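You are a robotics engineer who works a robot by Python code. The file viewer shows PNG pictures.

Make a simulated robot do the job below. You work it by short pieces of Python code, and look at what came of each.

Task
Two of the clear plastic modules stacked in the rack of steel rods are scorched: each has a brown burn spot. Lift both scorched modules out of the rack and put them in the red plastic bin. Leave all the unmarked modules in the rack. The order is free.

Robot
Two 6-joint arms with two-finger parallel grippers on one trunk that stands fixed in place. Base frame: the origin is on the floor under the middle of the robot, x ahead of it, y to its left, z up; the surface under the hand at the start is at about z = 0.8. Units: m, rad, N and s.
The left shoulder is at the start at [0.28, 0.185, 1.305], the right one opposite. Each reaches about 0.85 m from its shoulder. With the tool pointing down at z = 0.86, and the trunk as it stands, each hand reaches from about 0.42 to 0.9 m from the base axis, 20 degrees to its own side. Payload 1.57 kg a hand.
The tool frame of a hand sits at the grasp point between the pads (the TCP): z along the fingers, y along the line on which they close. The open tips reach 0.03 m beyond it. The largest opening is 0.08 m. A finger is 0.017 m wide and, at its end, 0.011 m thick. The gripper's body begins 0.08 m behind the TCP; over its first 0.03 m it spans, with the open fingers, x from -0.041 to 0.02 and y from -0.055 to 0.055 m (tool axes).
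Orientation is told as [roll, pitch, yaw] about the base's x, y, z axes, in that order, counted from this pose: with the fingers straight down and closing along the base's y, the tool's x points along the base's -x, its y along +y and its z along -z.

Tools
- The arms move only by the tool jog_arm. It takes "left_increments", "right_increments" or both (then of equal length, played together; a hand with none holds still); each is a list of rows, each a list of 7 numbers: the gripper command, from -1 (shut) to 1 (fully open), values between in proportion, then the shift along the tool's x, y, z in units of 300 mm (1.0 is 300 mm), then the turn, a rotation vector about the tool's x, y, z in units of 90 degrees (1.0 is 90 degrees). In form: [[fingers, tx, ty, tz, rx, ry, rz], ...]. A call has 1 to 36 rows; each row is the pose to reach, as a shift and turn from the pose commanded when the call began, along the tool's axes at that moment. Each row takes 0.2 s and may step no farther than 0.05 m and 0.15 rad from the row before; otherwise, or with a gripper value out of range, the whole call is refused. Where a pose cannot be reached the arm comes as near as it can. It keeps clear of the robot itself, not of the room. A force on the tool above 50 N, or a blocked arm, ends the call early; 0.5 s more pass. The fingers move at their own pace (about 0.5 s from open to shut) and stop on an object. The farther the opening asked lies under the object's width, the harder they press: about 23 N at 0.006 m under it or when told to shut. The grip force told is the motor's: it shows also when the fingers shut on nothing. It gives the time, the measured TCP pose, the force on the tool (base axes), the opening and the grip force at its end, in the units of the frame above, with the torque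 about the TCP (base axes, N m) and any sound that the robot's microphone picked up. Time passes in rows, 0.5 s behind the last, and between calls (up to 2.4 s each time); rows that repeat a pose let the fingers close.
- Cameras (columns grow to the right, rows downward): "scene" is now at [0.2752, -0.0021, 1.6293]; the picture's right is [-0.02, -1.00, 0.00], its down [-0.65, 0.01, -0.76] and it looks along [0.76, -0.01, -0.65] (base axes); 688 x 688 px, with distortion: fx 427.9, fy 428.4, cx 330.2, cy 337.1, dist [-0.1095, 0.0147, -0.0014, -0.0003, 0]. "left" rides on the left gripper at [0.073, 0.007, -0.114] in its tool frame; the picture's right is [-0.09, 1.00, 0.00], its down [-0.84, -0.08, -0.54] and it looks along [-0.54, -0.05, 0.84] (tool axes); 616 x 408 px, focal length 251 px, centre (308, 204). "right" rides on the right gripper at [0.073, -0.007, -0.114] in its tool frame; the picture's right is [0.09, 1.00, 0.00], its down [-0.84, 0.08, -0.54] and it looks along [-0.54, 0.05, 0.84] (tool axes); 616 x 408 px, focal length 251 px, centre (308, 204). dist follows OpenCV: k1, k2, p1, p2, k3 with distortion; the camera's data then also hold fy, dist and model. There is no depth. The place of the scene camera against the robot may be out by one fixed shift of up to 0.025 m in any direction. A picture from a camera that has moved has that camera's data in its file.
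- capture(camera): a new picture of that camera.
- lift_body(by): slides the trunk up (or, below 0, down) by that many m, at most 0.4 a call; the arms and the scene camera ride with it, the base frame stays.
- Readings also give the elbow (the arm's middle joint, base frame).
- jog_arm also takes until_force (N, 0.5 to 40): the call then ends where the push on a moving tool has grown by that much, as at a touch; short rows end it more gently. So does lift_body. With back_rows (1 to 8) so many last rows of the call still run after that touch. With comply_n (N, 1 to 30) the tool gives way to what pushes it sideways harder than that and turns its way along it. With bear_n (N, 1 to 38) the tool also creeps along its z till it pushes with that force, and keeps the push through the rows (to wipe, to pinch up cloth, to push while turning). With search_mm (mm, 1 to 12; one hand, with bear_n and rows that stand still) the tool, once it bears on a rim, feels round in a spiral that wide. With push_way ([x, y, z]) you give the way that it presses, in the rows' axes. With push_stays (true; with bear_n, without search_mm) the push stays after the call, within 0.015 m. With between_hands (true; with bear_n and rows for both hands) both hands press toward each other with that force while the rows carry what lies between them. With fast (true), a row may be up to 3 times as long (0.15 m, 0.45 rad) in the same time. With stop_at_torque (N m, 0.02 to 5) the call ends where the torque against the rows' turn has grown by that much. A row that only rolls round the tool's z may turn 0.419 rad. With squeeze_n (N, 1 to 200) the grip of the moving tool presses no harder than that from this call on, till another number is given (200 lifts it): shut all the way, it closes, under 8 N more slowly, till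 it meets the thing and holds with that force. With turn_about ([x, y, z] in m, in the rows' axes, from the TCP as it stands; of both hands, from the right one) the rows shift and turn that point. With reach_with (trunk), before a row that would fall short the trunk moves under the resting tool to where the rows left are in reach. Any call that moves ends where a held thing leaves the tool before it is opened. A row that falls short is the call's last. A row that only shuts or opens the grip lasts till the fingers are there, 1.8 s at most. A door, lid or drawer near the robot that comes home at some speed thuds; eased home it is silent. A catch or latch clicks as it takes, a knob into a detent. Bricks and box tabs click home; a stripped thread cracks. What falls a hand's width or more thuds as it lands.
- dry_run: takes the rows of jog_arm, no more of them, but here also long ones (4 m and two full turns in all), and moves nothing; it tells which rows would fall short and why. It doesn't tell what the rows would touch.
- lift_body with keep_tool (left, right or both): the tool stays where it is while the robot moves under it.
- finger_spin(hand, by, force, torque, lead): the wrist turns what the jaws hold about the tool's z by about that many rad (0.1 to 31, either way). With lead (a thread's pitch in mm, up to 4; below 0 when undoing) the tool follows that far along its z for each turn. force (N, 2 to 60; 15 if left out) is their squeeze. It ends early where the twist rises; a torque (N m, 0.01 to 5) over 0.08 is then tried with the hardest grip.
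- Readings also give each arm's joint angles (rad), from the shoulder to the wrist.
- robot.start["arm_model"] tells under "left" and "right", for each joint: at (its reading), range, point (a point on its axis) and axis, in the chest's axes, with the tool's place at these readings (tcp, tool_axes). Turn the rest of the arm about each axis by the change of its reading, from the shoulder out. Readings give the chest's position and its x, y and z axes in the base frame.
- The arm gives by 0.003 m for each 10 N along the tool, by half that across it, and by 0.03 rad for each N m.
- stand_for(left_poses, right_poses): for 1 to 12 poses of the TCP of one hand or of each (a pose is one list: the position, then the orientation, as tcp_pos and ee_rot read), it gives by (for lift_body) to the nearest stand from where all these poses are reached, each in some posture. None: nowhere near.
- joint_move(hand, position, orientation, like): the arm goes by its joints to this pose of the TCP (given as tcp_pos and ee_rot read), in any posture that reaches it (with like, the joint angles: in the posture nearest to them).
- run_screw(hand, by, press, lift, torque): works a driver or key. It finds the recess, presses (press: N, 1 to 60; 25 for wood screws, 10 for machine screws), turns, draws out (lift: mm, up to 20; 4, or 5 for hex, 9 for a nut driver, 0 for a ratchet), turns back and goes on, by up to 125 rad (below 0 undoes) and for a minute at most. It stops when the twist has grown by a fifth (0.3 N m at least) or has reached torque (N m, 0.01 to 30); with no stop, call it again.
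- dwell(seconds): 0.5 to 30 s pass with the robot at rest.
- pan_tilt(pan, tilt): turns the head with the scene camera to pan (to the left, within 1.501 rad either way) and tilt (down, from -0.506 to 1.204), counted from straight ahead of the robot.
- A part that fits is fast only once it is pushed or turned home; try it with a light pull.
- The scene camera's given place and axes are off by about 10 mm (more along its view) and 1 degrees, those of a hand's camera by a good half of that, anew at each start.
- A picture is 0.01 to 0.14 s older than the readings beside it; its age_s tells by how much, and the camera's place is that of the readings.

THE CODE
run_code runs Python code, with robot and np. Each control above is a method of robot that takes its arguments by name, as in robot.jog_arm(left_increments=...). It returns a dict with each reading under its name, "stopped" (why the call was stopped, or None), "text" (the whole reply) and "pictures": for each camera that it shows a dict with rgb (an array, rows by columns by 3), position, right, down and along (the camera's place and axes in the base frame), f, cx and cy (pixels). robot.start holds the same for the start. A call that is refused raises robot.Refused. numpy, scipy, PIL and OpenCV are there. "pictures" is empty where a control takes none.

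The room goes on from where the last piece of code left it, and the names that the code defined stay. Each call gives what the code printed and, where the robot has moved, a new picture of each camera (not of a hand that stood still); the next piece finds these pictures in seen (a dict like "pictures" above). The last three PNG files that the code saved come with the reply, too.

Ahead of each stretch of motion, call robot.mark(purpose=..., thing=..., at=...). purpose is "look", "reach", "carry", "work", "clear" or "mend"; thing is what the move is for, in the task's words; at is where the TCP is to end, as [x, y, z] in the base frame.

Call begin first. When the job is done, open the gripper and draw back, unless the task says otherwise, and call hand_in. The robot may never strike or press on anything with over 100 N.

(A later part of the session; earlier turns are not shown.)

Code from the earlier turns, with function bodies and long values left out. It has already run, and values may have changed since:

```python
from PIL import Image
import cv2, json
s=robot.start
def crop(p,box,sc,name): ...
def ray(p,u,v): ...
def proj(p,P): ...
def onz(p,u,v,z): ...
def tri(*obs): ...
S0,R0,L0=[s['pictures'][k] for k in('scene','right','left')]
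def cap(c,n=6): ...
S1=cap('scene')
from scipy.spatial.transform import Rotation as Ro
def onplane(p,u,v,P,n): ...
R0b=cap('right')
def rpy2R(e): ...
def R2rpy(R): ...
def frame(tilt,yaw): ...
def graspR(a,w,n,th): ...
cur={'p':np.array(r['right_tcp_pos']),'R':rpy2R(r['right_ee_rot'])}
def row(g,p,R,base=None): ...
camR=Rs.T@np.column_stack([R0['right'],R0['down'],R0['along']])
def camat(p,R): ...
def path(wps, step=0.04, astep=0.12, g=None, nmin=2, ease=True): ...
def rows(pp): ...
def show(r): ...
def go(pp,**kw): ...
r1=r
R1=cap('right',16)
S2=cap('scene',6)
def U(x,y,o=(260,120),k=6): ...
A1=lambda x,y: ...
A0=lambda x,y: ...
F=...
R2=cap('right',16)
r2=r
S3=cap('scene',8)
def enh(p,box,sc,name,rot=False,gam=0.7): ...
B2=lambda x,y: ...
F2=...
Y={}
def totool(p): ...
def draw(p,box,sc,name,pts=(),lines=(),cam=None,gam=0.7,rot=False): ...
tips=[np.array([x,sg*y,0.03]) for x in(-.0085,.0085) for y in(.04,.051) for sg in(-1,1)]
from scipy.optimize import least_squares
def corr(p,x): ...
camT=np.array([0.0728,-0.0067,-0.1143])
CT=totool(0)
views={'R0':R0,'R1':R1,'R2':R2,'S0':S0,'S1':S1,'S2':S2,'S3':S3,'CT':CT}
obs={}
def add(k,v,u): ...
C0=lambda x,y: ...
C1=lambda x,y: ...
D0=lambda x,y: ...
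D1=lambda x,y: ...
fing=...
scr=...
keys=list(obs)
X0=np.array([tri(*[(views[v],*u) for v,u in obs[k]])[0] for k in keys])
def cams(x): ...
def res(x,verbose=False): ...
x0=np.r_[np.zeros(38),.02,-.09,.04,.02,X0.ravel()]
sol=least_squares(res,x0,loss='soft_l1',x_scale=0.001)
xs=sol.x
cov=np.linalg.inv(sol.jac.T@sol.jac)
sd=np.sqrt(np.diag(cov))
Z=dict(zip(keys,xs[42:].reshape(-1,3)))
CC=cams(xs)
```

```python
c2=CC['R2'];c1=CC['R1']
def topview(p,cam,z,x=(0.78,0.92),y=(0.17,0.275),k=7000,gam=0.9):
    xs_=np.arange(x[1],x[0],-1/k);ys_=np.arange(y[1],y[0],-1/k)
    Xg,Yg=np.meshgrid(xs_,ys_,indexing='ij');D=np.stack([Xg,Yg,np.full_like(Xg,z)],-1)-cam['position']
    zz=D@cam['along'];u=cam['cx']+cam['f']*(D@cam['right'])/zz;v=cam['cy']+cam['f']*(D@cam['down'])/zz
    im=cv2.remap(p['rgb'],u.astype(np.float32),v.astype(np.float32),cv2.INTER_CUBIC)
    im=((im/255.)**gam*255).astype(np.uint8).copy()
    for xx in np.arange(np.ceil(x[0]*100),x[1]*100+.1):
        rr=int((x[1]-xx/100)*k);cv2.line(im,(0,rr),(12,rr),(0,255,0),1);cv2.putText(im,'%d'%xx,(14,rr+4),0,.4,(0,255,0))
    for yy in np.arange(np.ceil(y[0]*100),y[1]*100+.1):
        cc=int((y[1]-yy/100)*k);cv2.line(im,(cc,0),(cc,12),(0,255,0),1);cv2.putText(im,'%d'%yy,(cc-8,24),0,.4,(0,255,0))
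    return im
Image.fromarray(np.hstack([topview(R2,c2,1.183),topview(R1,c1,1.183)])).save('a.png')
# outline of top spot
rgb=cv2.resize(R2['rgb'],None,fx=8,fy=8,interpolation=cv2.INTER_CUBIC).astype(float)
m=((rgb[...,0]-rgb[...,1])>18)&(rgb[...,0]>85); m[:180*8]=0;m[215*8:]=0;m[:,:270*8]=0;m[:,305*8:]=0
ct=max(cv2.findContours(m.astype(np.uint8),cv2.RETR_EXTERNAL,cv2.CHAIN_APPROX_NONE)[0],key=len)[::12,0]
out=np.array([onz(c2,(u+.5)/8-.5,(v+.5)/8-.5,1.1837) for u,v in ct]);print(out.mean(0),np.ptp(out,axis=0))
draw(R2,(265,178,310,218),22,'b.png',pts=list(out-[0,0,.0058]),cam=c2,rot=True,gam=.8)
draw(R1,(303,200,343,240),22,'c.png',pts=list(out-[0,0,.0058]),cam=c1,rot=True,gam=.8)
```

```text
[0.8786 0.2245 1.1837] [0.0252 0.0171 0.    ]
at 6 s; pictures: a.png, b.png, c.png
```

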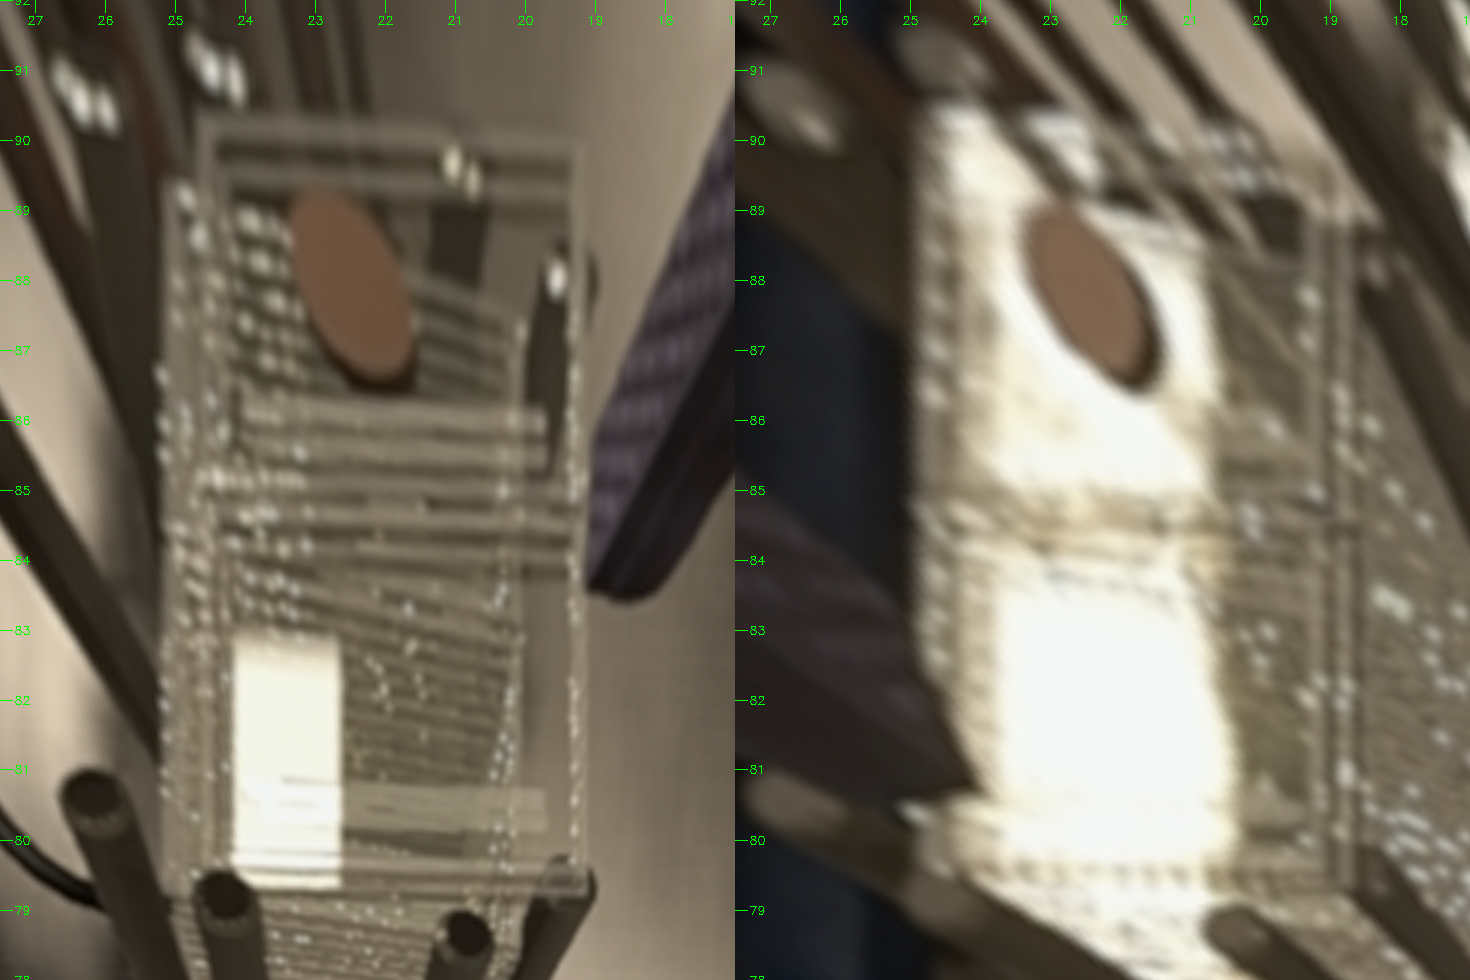

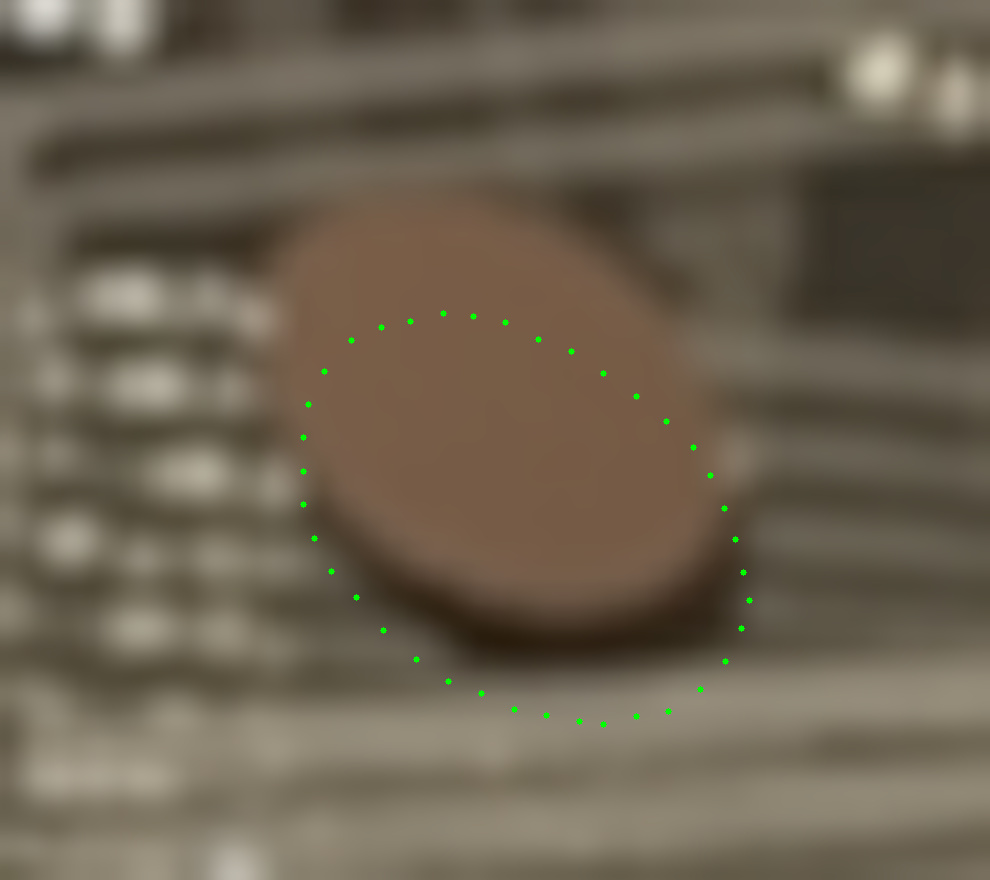

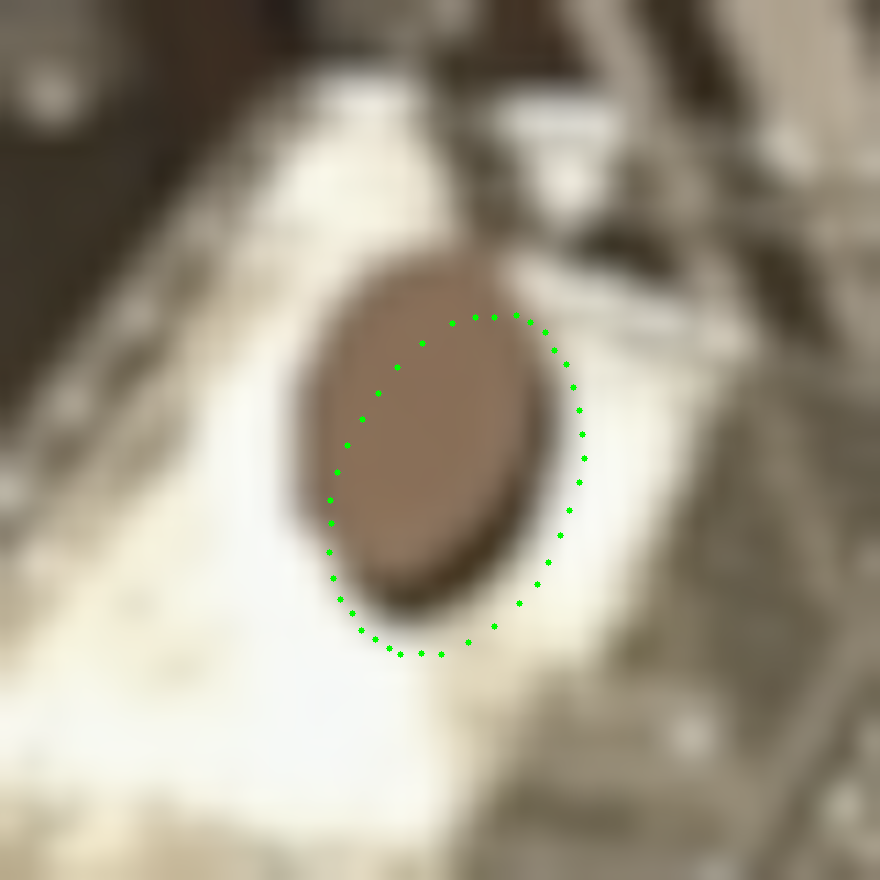

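```python
a,w,n=frame(np.radians(5),0.005)
Rg=graspR(a,w,n,np.radians(24))
tip=np.array([0.846,0.2175,1.198])
p=tip-0.03*Rg[:,2]
pp=path([(p,Rg,0.68)],step=0.02,astep=0.06)
print(len(pp),p,robot.dry_run(right_increments=rows(pp))['text'])
for q,R,g in pp:
    h=(g+1)*0.02; print([ (q+R@np.array([.008,sg*h,.03])).round(4) for sg in(-1,1)])
robot.mark(purpose="reach",thing="both scorched modules on top of the stack",at=list(map(float,p)))
r=go(pp)
R3=cap('right',16);r3=r;S4=cap('scene',8)
c3=corr(R3,xs[:6])
enh(R3,(225,70,395,240),6,'a.png',True,.8)
Image.fromarray(np.hstack([topview(R2,c2,1.183),topview(R3,c3,1.183)])).save('b.png')
crop(S4,(320,270,460,400),7,'c.png')
```

```text
5 [0.8338 0.2151 1.2253] every row is in reach
[array([0.832 , 0.191 , 1.1879]), array([0.8306, 0.267 , 1.2062])]
[array([0.8341, 0.1888, 1.1892]), array([0.833 , 0.2622, 1.2033])]
[array([0.8363, 0.1867, 1.1905]), array([0.8355, 0.2573, 1.2006])]
[array([0.838 , 0.1851, 1.1914]), array([0.8375, 0.2533, 1.1986])]
[array([0.8389, 0.1843, 1.1918]), array([0.8385, 0.2512, 1.1977])]
stopped None | tcp [0.8327, 0.2146, 1.2234] [0.093, -0.414, -0.034] F [0.2, 0.5, 0.0] M [0.0, 0.01, -0.03] w 0.0676 gf 0.0 q [-0.691, 1.077, 0.0, 0.616, -0.223, 1.082, 0.773]
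   clock: 8.0
   right joints allow a turn about the tool's z of: [2.094, -3.665]
at 8 s; pictures: scene, right, a.png, b.png, c.png
```

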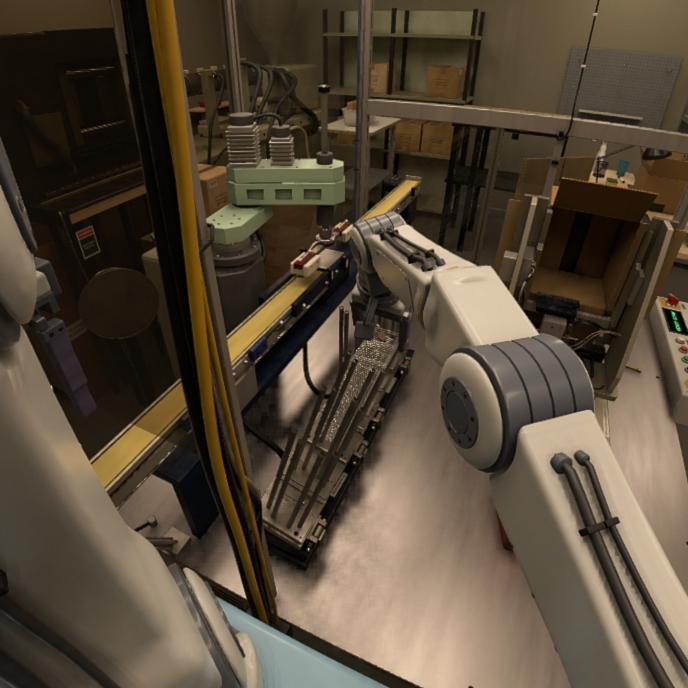

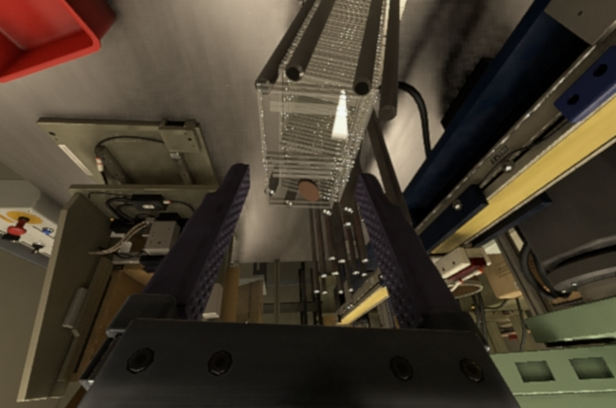

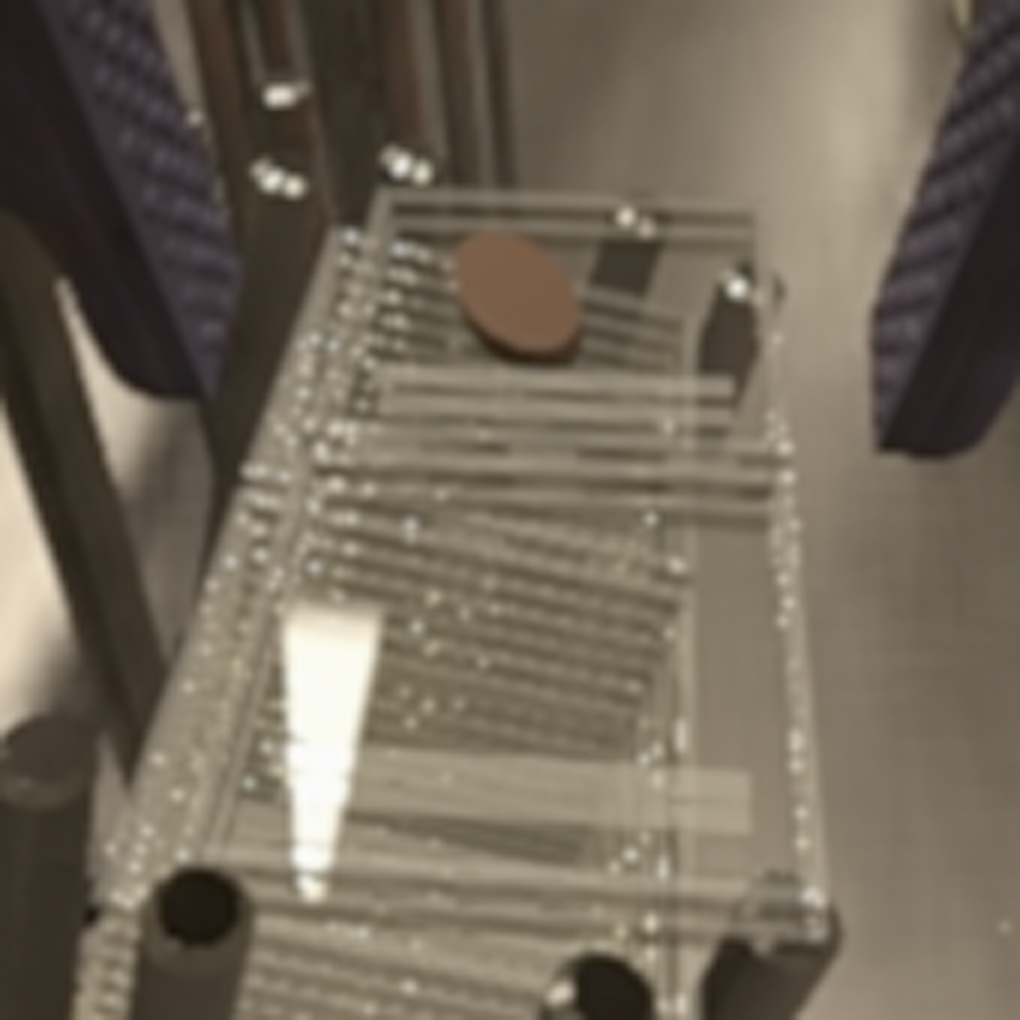

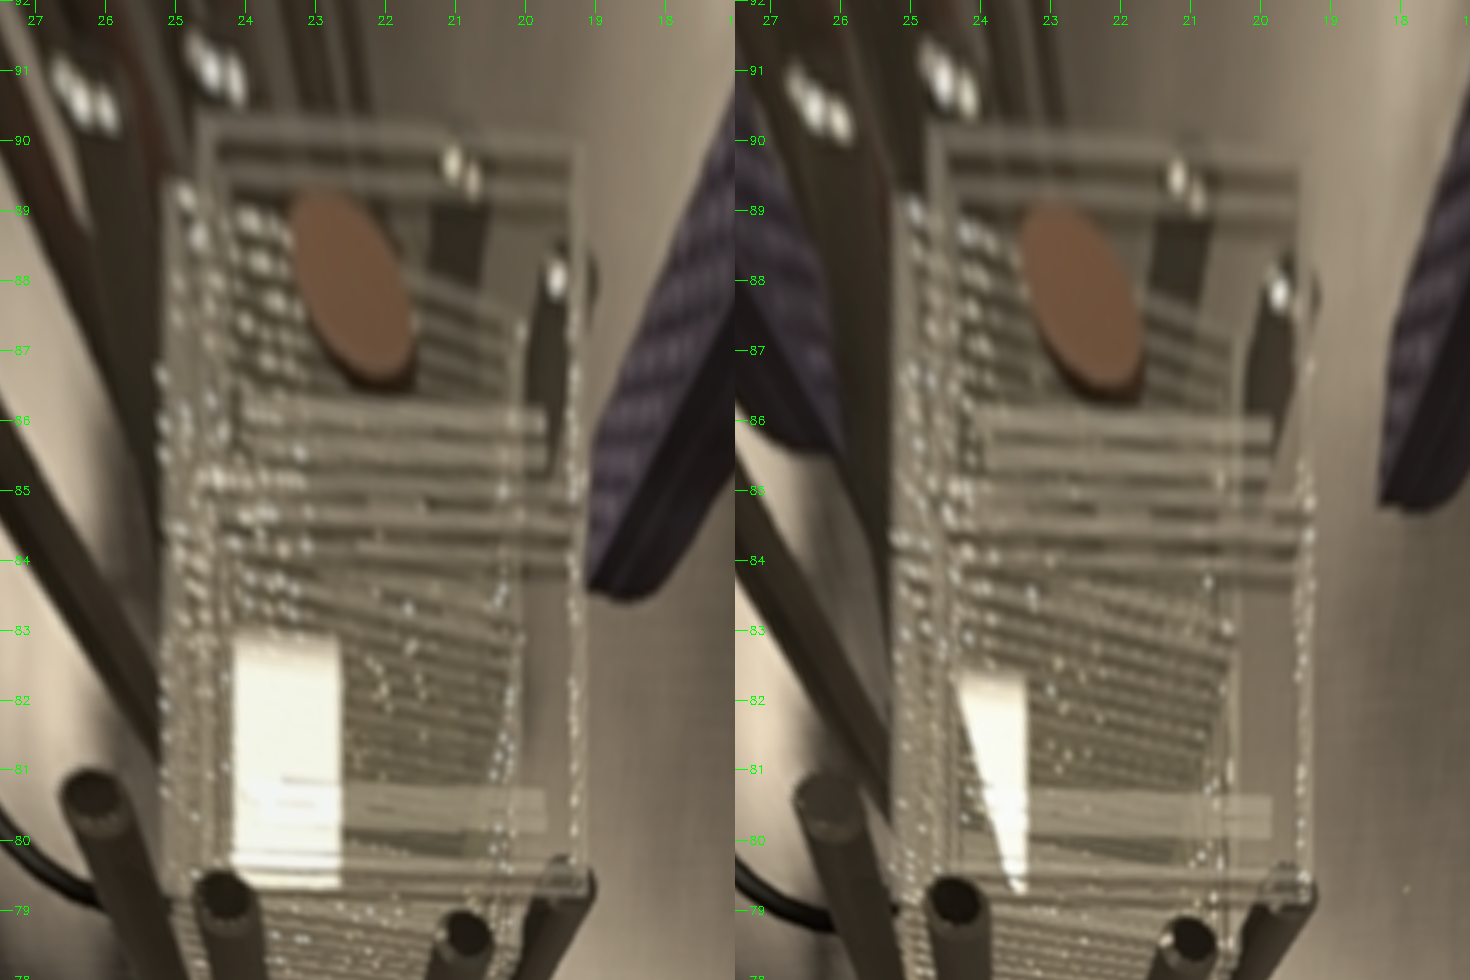

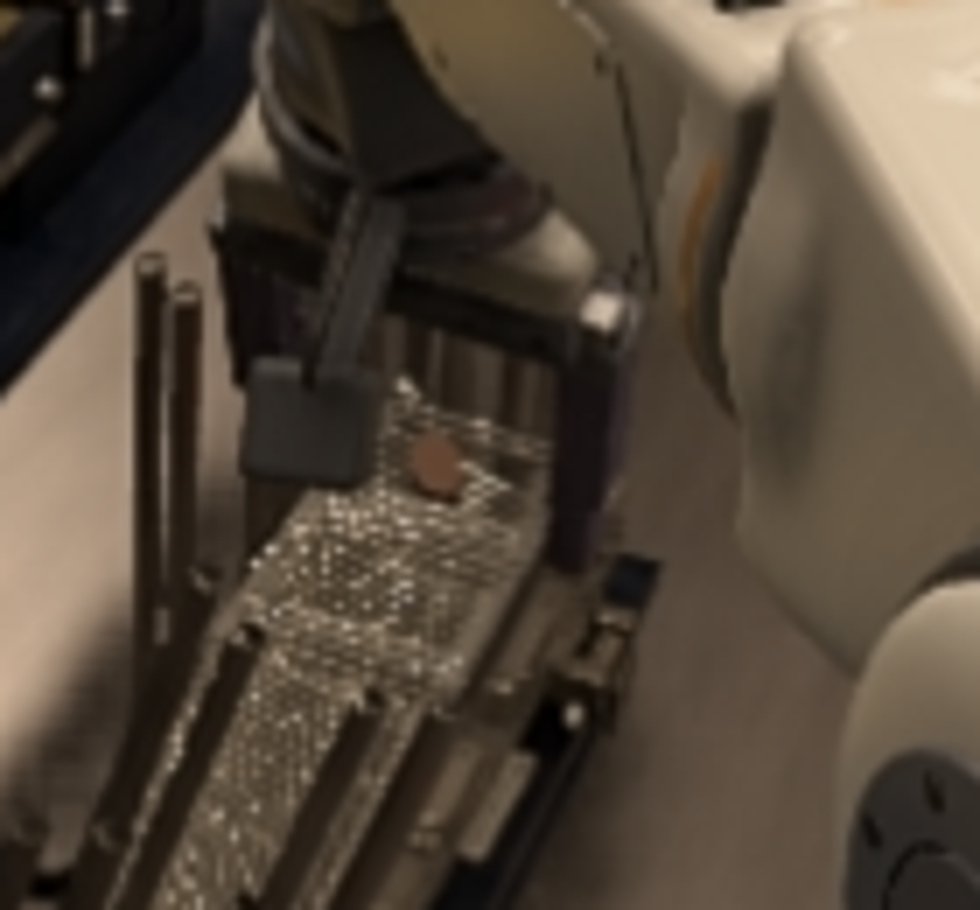

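```python
rr=robot.capture(camera='right'); print(rr.keys()); print(rr['text'][:600])
B3=lambda x,y:(R3,394.5-x/6,239.5-y/6)
views['R3']=R3
for k,u in {'spot':(517,293),'tLE':(197,905),'tLS':(47,748),'tLF':(279,178),'tLEF':(408,163),'tRF':(750,287),'cFL':(380,188),'cFR':(757,207),'cNL':(200,848),'cNR':(826,905)}.items(): add(k,'R3',B3(*u))
add('sFL','R3',B3(333,228));add('sFL','R2',B2(293,167))
add('sFR','R3',B3(697,318));add('sFR','R2',B2(597,203))
fing+= [([.0085,-.0338,.03],B3(878,452)[1:]),([-.0085,-.0338,.03],B3(870,325)[1:]),([.0085,.0338,.03],B3(208,402)[1:]),([-.0085,.0338,.03],B3(240,275)[1:])]
keys=list(obs)
X0=np.array([tri(*[(views[v],*u) for v,u in obs[k]])[0] for k in keys])
sol=least_squares(res,np.r_[xs[:42],X0.ravel()],loss='soft_l1',x_scale=0.001);xs=sol.x
res(xs,True);print(sol.cost,xs[:12],xs[36:42])
sd=np.sqrt(np.diag(np.linalg.inv(sol.jac.T@sol.jac)))
Z=dict(zip(keys,xs[42:].reshape(-1,3)))
for i,k in enumerate(keys):
    if k[0] in 'stc':print(k,Z[k],sd[42+3*i:45+3*i])
CC=cams(xs);print(CC['CT']['position'],[proj(CC['CT'],P)-u for P,u in fing])
Image.fromarray(np.hstack([topview(R1,CC['R1'],1.183,k=5000),topview(R2,CC['R2'],1.183,k=5000),topview(R3,CC['R3'],1.183,k=5000)])).save('b.png')
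M=np.column_stack([R3['right'],R3['down'],R3['along']]);Rt=M@camR.T;print(R2rpy(Rt),R3['position']-Rt@camT)
```

```text
dict_keys(['stopped', 'text', 'taken', 'pictures'])
taken
tLS S0 [-0.1548 -1.0926]
tRS R1 [0.0484 1.8352]
cFR R1 [0.1103 1.2514]
cNR R2 [1.1128 0.6154]
cNL R1 [ 0.2287 -1.5725]
cNL R2 [-0.8697  1.3616]
25.46806830520795 [ 0.0009 -0.0015  0.0035 -0.003   0.0108  0.0094  0.0137  0.001  -0.0158
 -0.0111  0.0015  0.005 ] [-0.0008 -0.0004  0.0203 -0.0869  0.032   0.0175]
spot [0.8788 0.2256 1.1818] [0.0018 0.0005 0.0016]
tLS [0.8018 0.2587 1.1891] [0.0015 0.0011 0.002 ]
tLE [0.7908 0.2429 1.1849] [0.0012 0.0007 0.0018]
tRE [0.7908 0.2101 1.1753] [0.001  0.0005 0.0017]
tRS [0.8017 0.194  1.1703] [0.0011 0.0005 0.0016]
tRF [0.8982 0.195  1.1684] [0.0019 0.0005 0.0017]
tLF [0.899  0.2608 1.1868] [0.0025 0.001  0.0018]
tLEF [0.9096 0.2448 1.1827] [0.0025 0.0008 0.0018]
cFL [0.9064 0.2484 1.1806] [0.0043 0.0017 0.0031]
cFR [0.9002 0.1934 1.1808] [0.0035 0.001  0.0026]
cNR [0.7975 0.1921 1.178 ] [0.0015 0.0007 0.0024]
cNL [0.7994 0.2467 1.1791] [0.0021 0.0016 0.0032]
sFL [0.916  0.259  1.1667] [0.0195 0.0059 0.0132]
sFR [0.9056 0.2022 1.1571] [0.0163 0.0005 0.0126]
[ 0.0723 -0.0057 -0.1105] [array([ 0.1381, -1.2675]), array([-0.0225, -0.0617]), array([ 0.1679, -2.004 ]), array([-0.5681,  0.7272]), array([ 0.7215, -1.6395]), array([0.4234, 1.8968]), array([-0.2326, -1.5543]), array([-0.0951,  0.9051])]
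[ 0.0928 -0.415  -0.0323] [0.8335 0.2163 1.2242]
at 8 s; pictures: b.png
```

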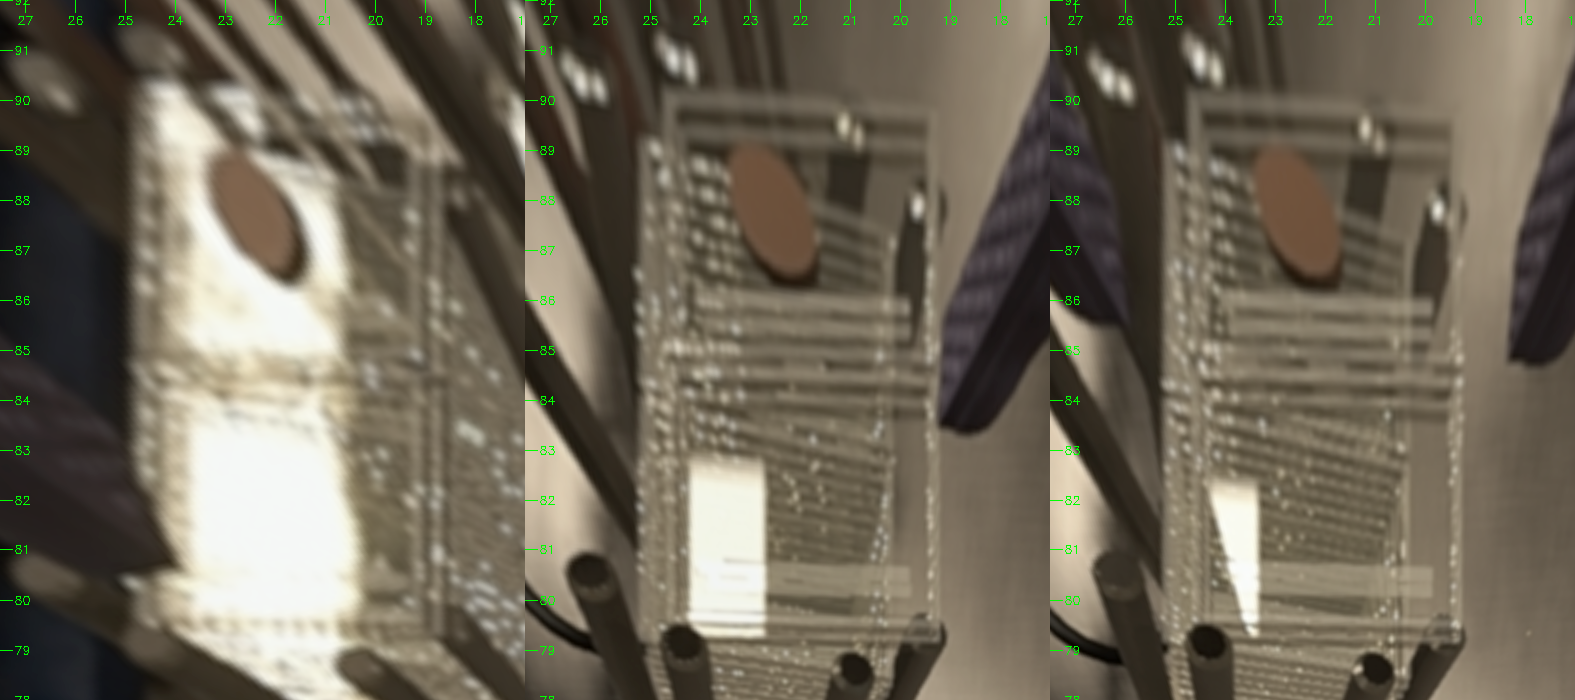

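```python
p0=cur['p'].copy()
dz=[.002,.005,.008,.011,.0135,.0155,.017]+list(np.arange(.018,.0275,.0008))
pp=[(p0+np.array([0,.0013*min(1,(i+1)/2),-d]),Rg,0.55) for i,d in enumerate(dz)]
print(len(pp),robot.dry_run(right_increments=rows(pp))['text'])
robot.mark(purpose="reach",thing="both scorched modules on top of the stack",at=list(map(float,p0+[0,.0013,-.022])))
r=go(pp,until_force=2.5)
print('down',p0-np.array(r['right_tcp_pos']))
R4=cap('right',16);r4=r
enh(R4,(225,70,395,260),6,'a.png',True,.8)
```

```text
19 every row is in reach
stopped stopped in row 15 (right hand): the force on the tool changed by as much as was asked; the commanded pose now lies on the row's line, as far along as the tool got | tcp [0.8328, 0.2151, 1.2038] [0.094, -0.414, -0.032] F [-0.2, 0.1, 1.4] M [0.05, -0.01, 0.01] w 0.0615 gf 0.1 q [-0.691, 1.089, 0.0, 0.66, -0.23, 1.026, 0.787]
   clock: 11.5
   right joints allow a turn about the tool's z of: [2.094, -3.665]
   stopped in row 15 (right hand): the force on the tool changed by as much as was asked; the commanded pose now lies on the row's line, as far along as the tool got
down [ 0.001  -0.      0.0215]
at 11 s; pictures: scene, right, a.png
```

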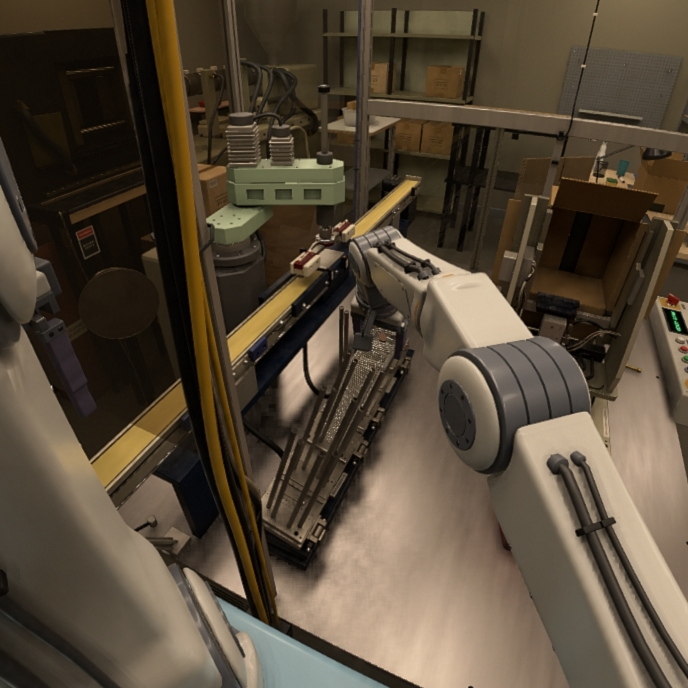

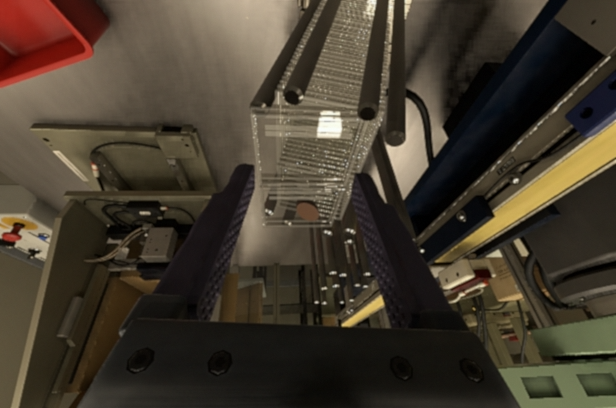

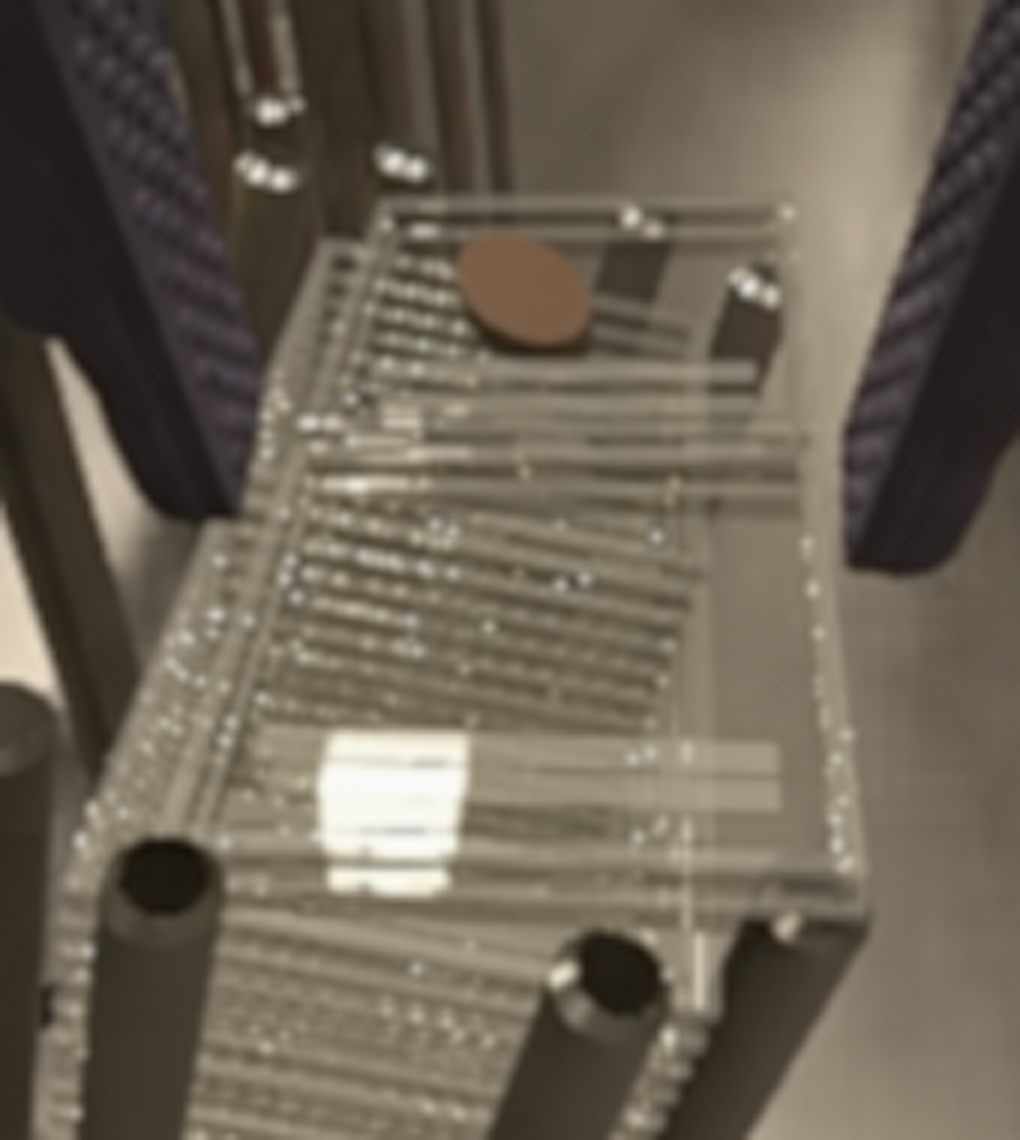

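```python
c4=corr(R4,xs[:6])
Image.fromarray(np.hstack([topview(R3,CC['R3'],1.1805),topview(R4,c4,1.1805)])).save('b.png')
robot.mark(purpose="reach",thing="both scorched modules on top of the stack",at=list(map(float,cur['p'])))
r=robot.jog_arm(right_increments=[[-1,0,0,0,0,0,0]],squeeze_n=10);show(r);cur['g']=-1.
R5=cap('right',16);r5=r
enh(R5,(225,70,395,260),6,'a.png',True,.8)
```

```text
stopped None | tcp [0.8327, 0.2149, 1.204] [0.1, -0.414, -0.034] F [0.8, 0.3, 1.3] M [0.07, -0.02, -0.02] w 0.0545 gf 8.3 q [-0.691, 1.08, 0.0, 0.675, -0.227, 1.016, 0.789]
   clock: 12.4
   right joints allow a turn about the tool's z of: [2.094, -3.665]
at 12 s; pictures: scene, right, b.png, a.png
```

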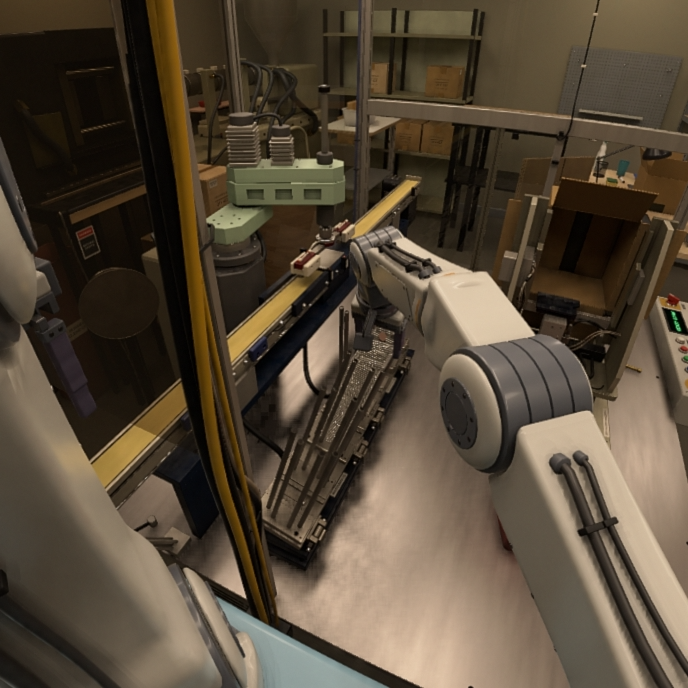

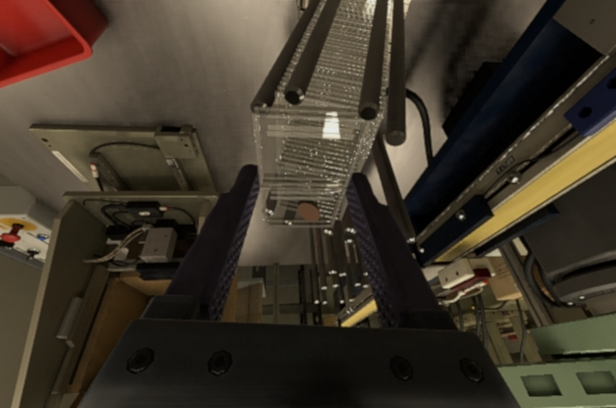

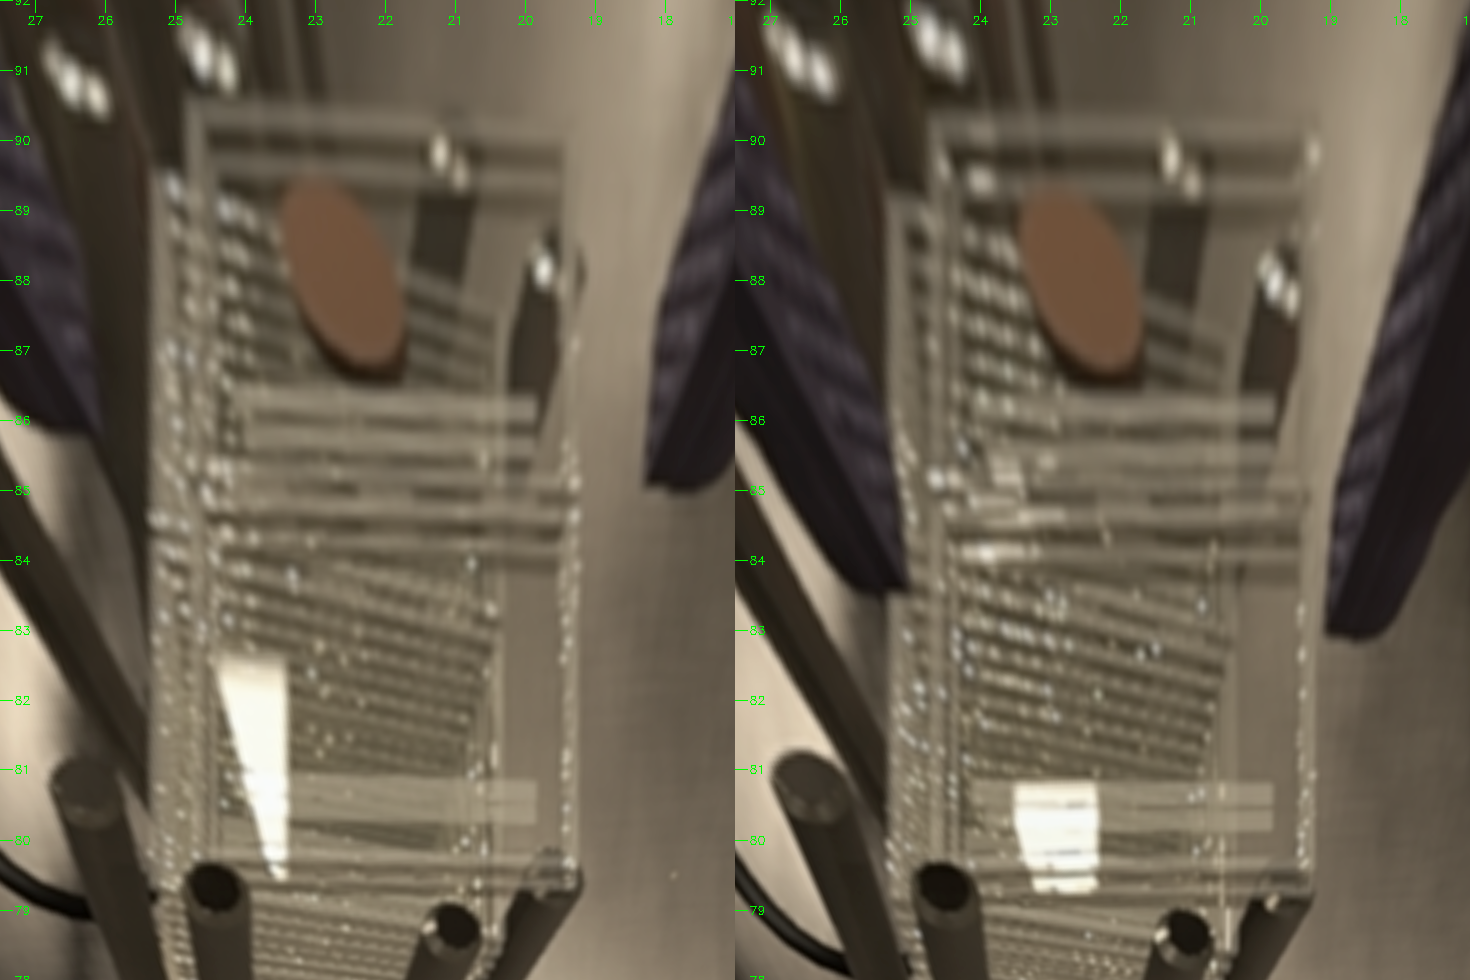

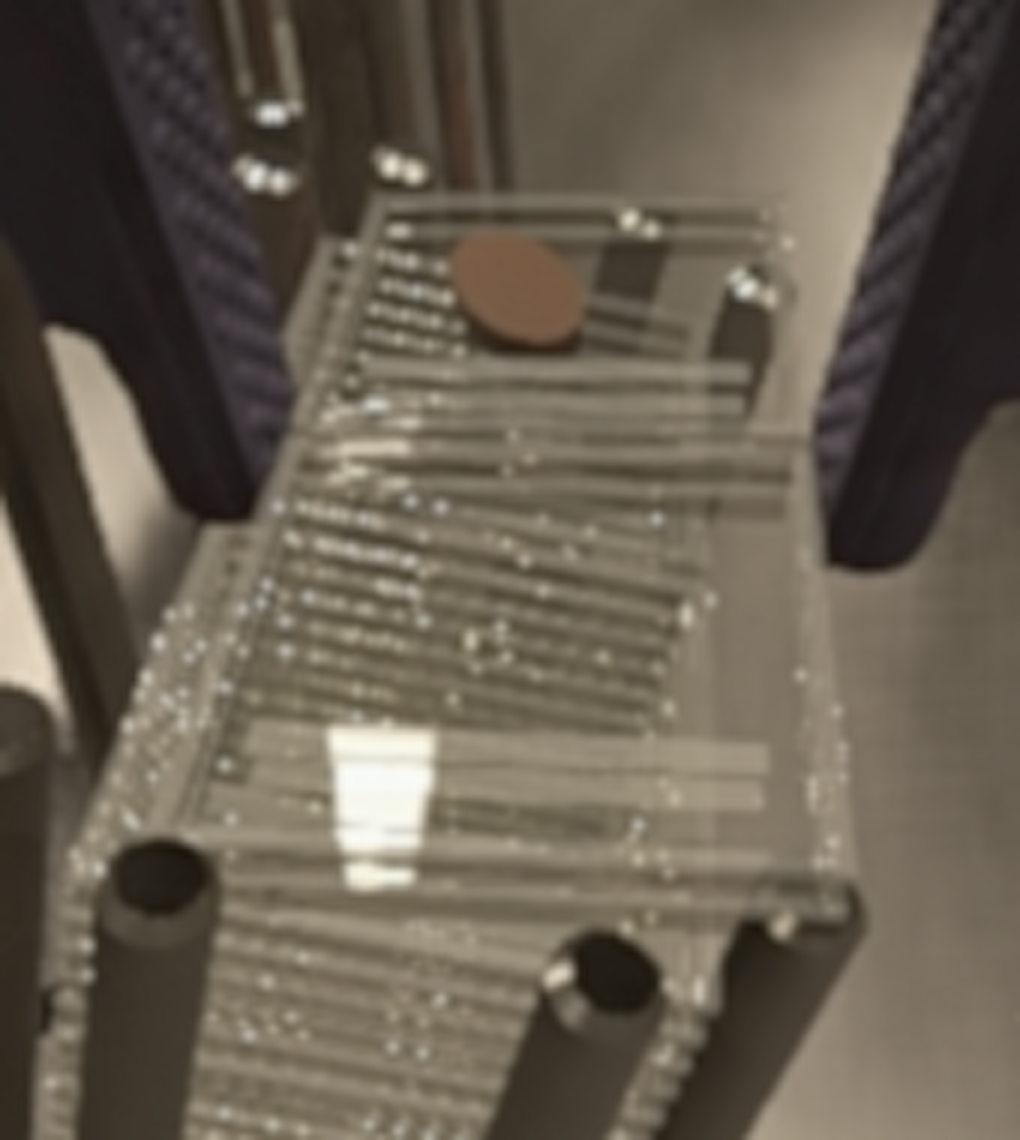

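```python
p0=cur['p'].copy();Rh=cur['R'].copy()
pp=[(p0+np.array([0,-0.12*d,d]),Rh,-1.) for d in(.002,.006,.012,.019,.024)]
print(robot.dry_run(right_increments=rows(pp))['text'])
robot.mark(purpose="carry",thing="both scorched modules",at=list(map(float,pp[-1][0])))
r=go(pp)
R6=cap('right',16);r6=r;S5=cap('scene',8)
enh(R6,(225,50,395,240),6,'a.png',True,.8)
crop(S5,(320,270,460,400),7,'c.png')
```

```text
every row is in reach
stopped None | tcp [0.8325, 0.2135, 1.2279] [0.097, -0.414, -0.032] F [-1.4, -0.7, 1.3] M [-0.06, 0.0, -0.02] w 0.0545 gf 8.7 q [-0.688, 1.065, 0.0, 0.63, -0.22, 1.077, 0.77]
   clock: 13.7
   right joints allow a turn about the tool's z of: [2.094, -3.665]
at 14 s; pictures: scene, right, a.png, c.png
```

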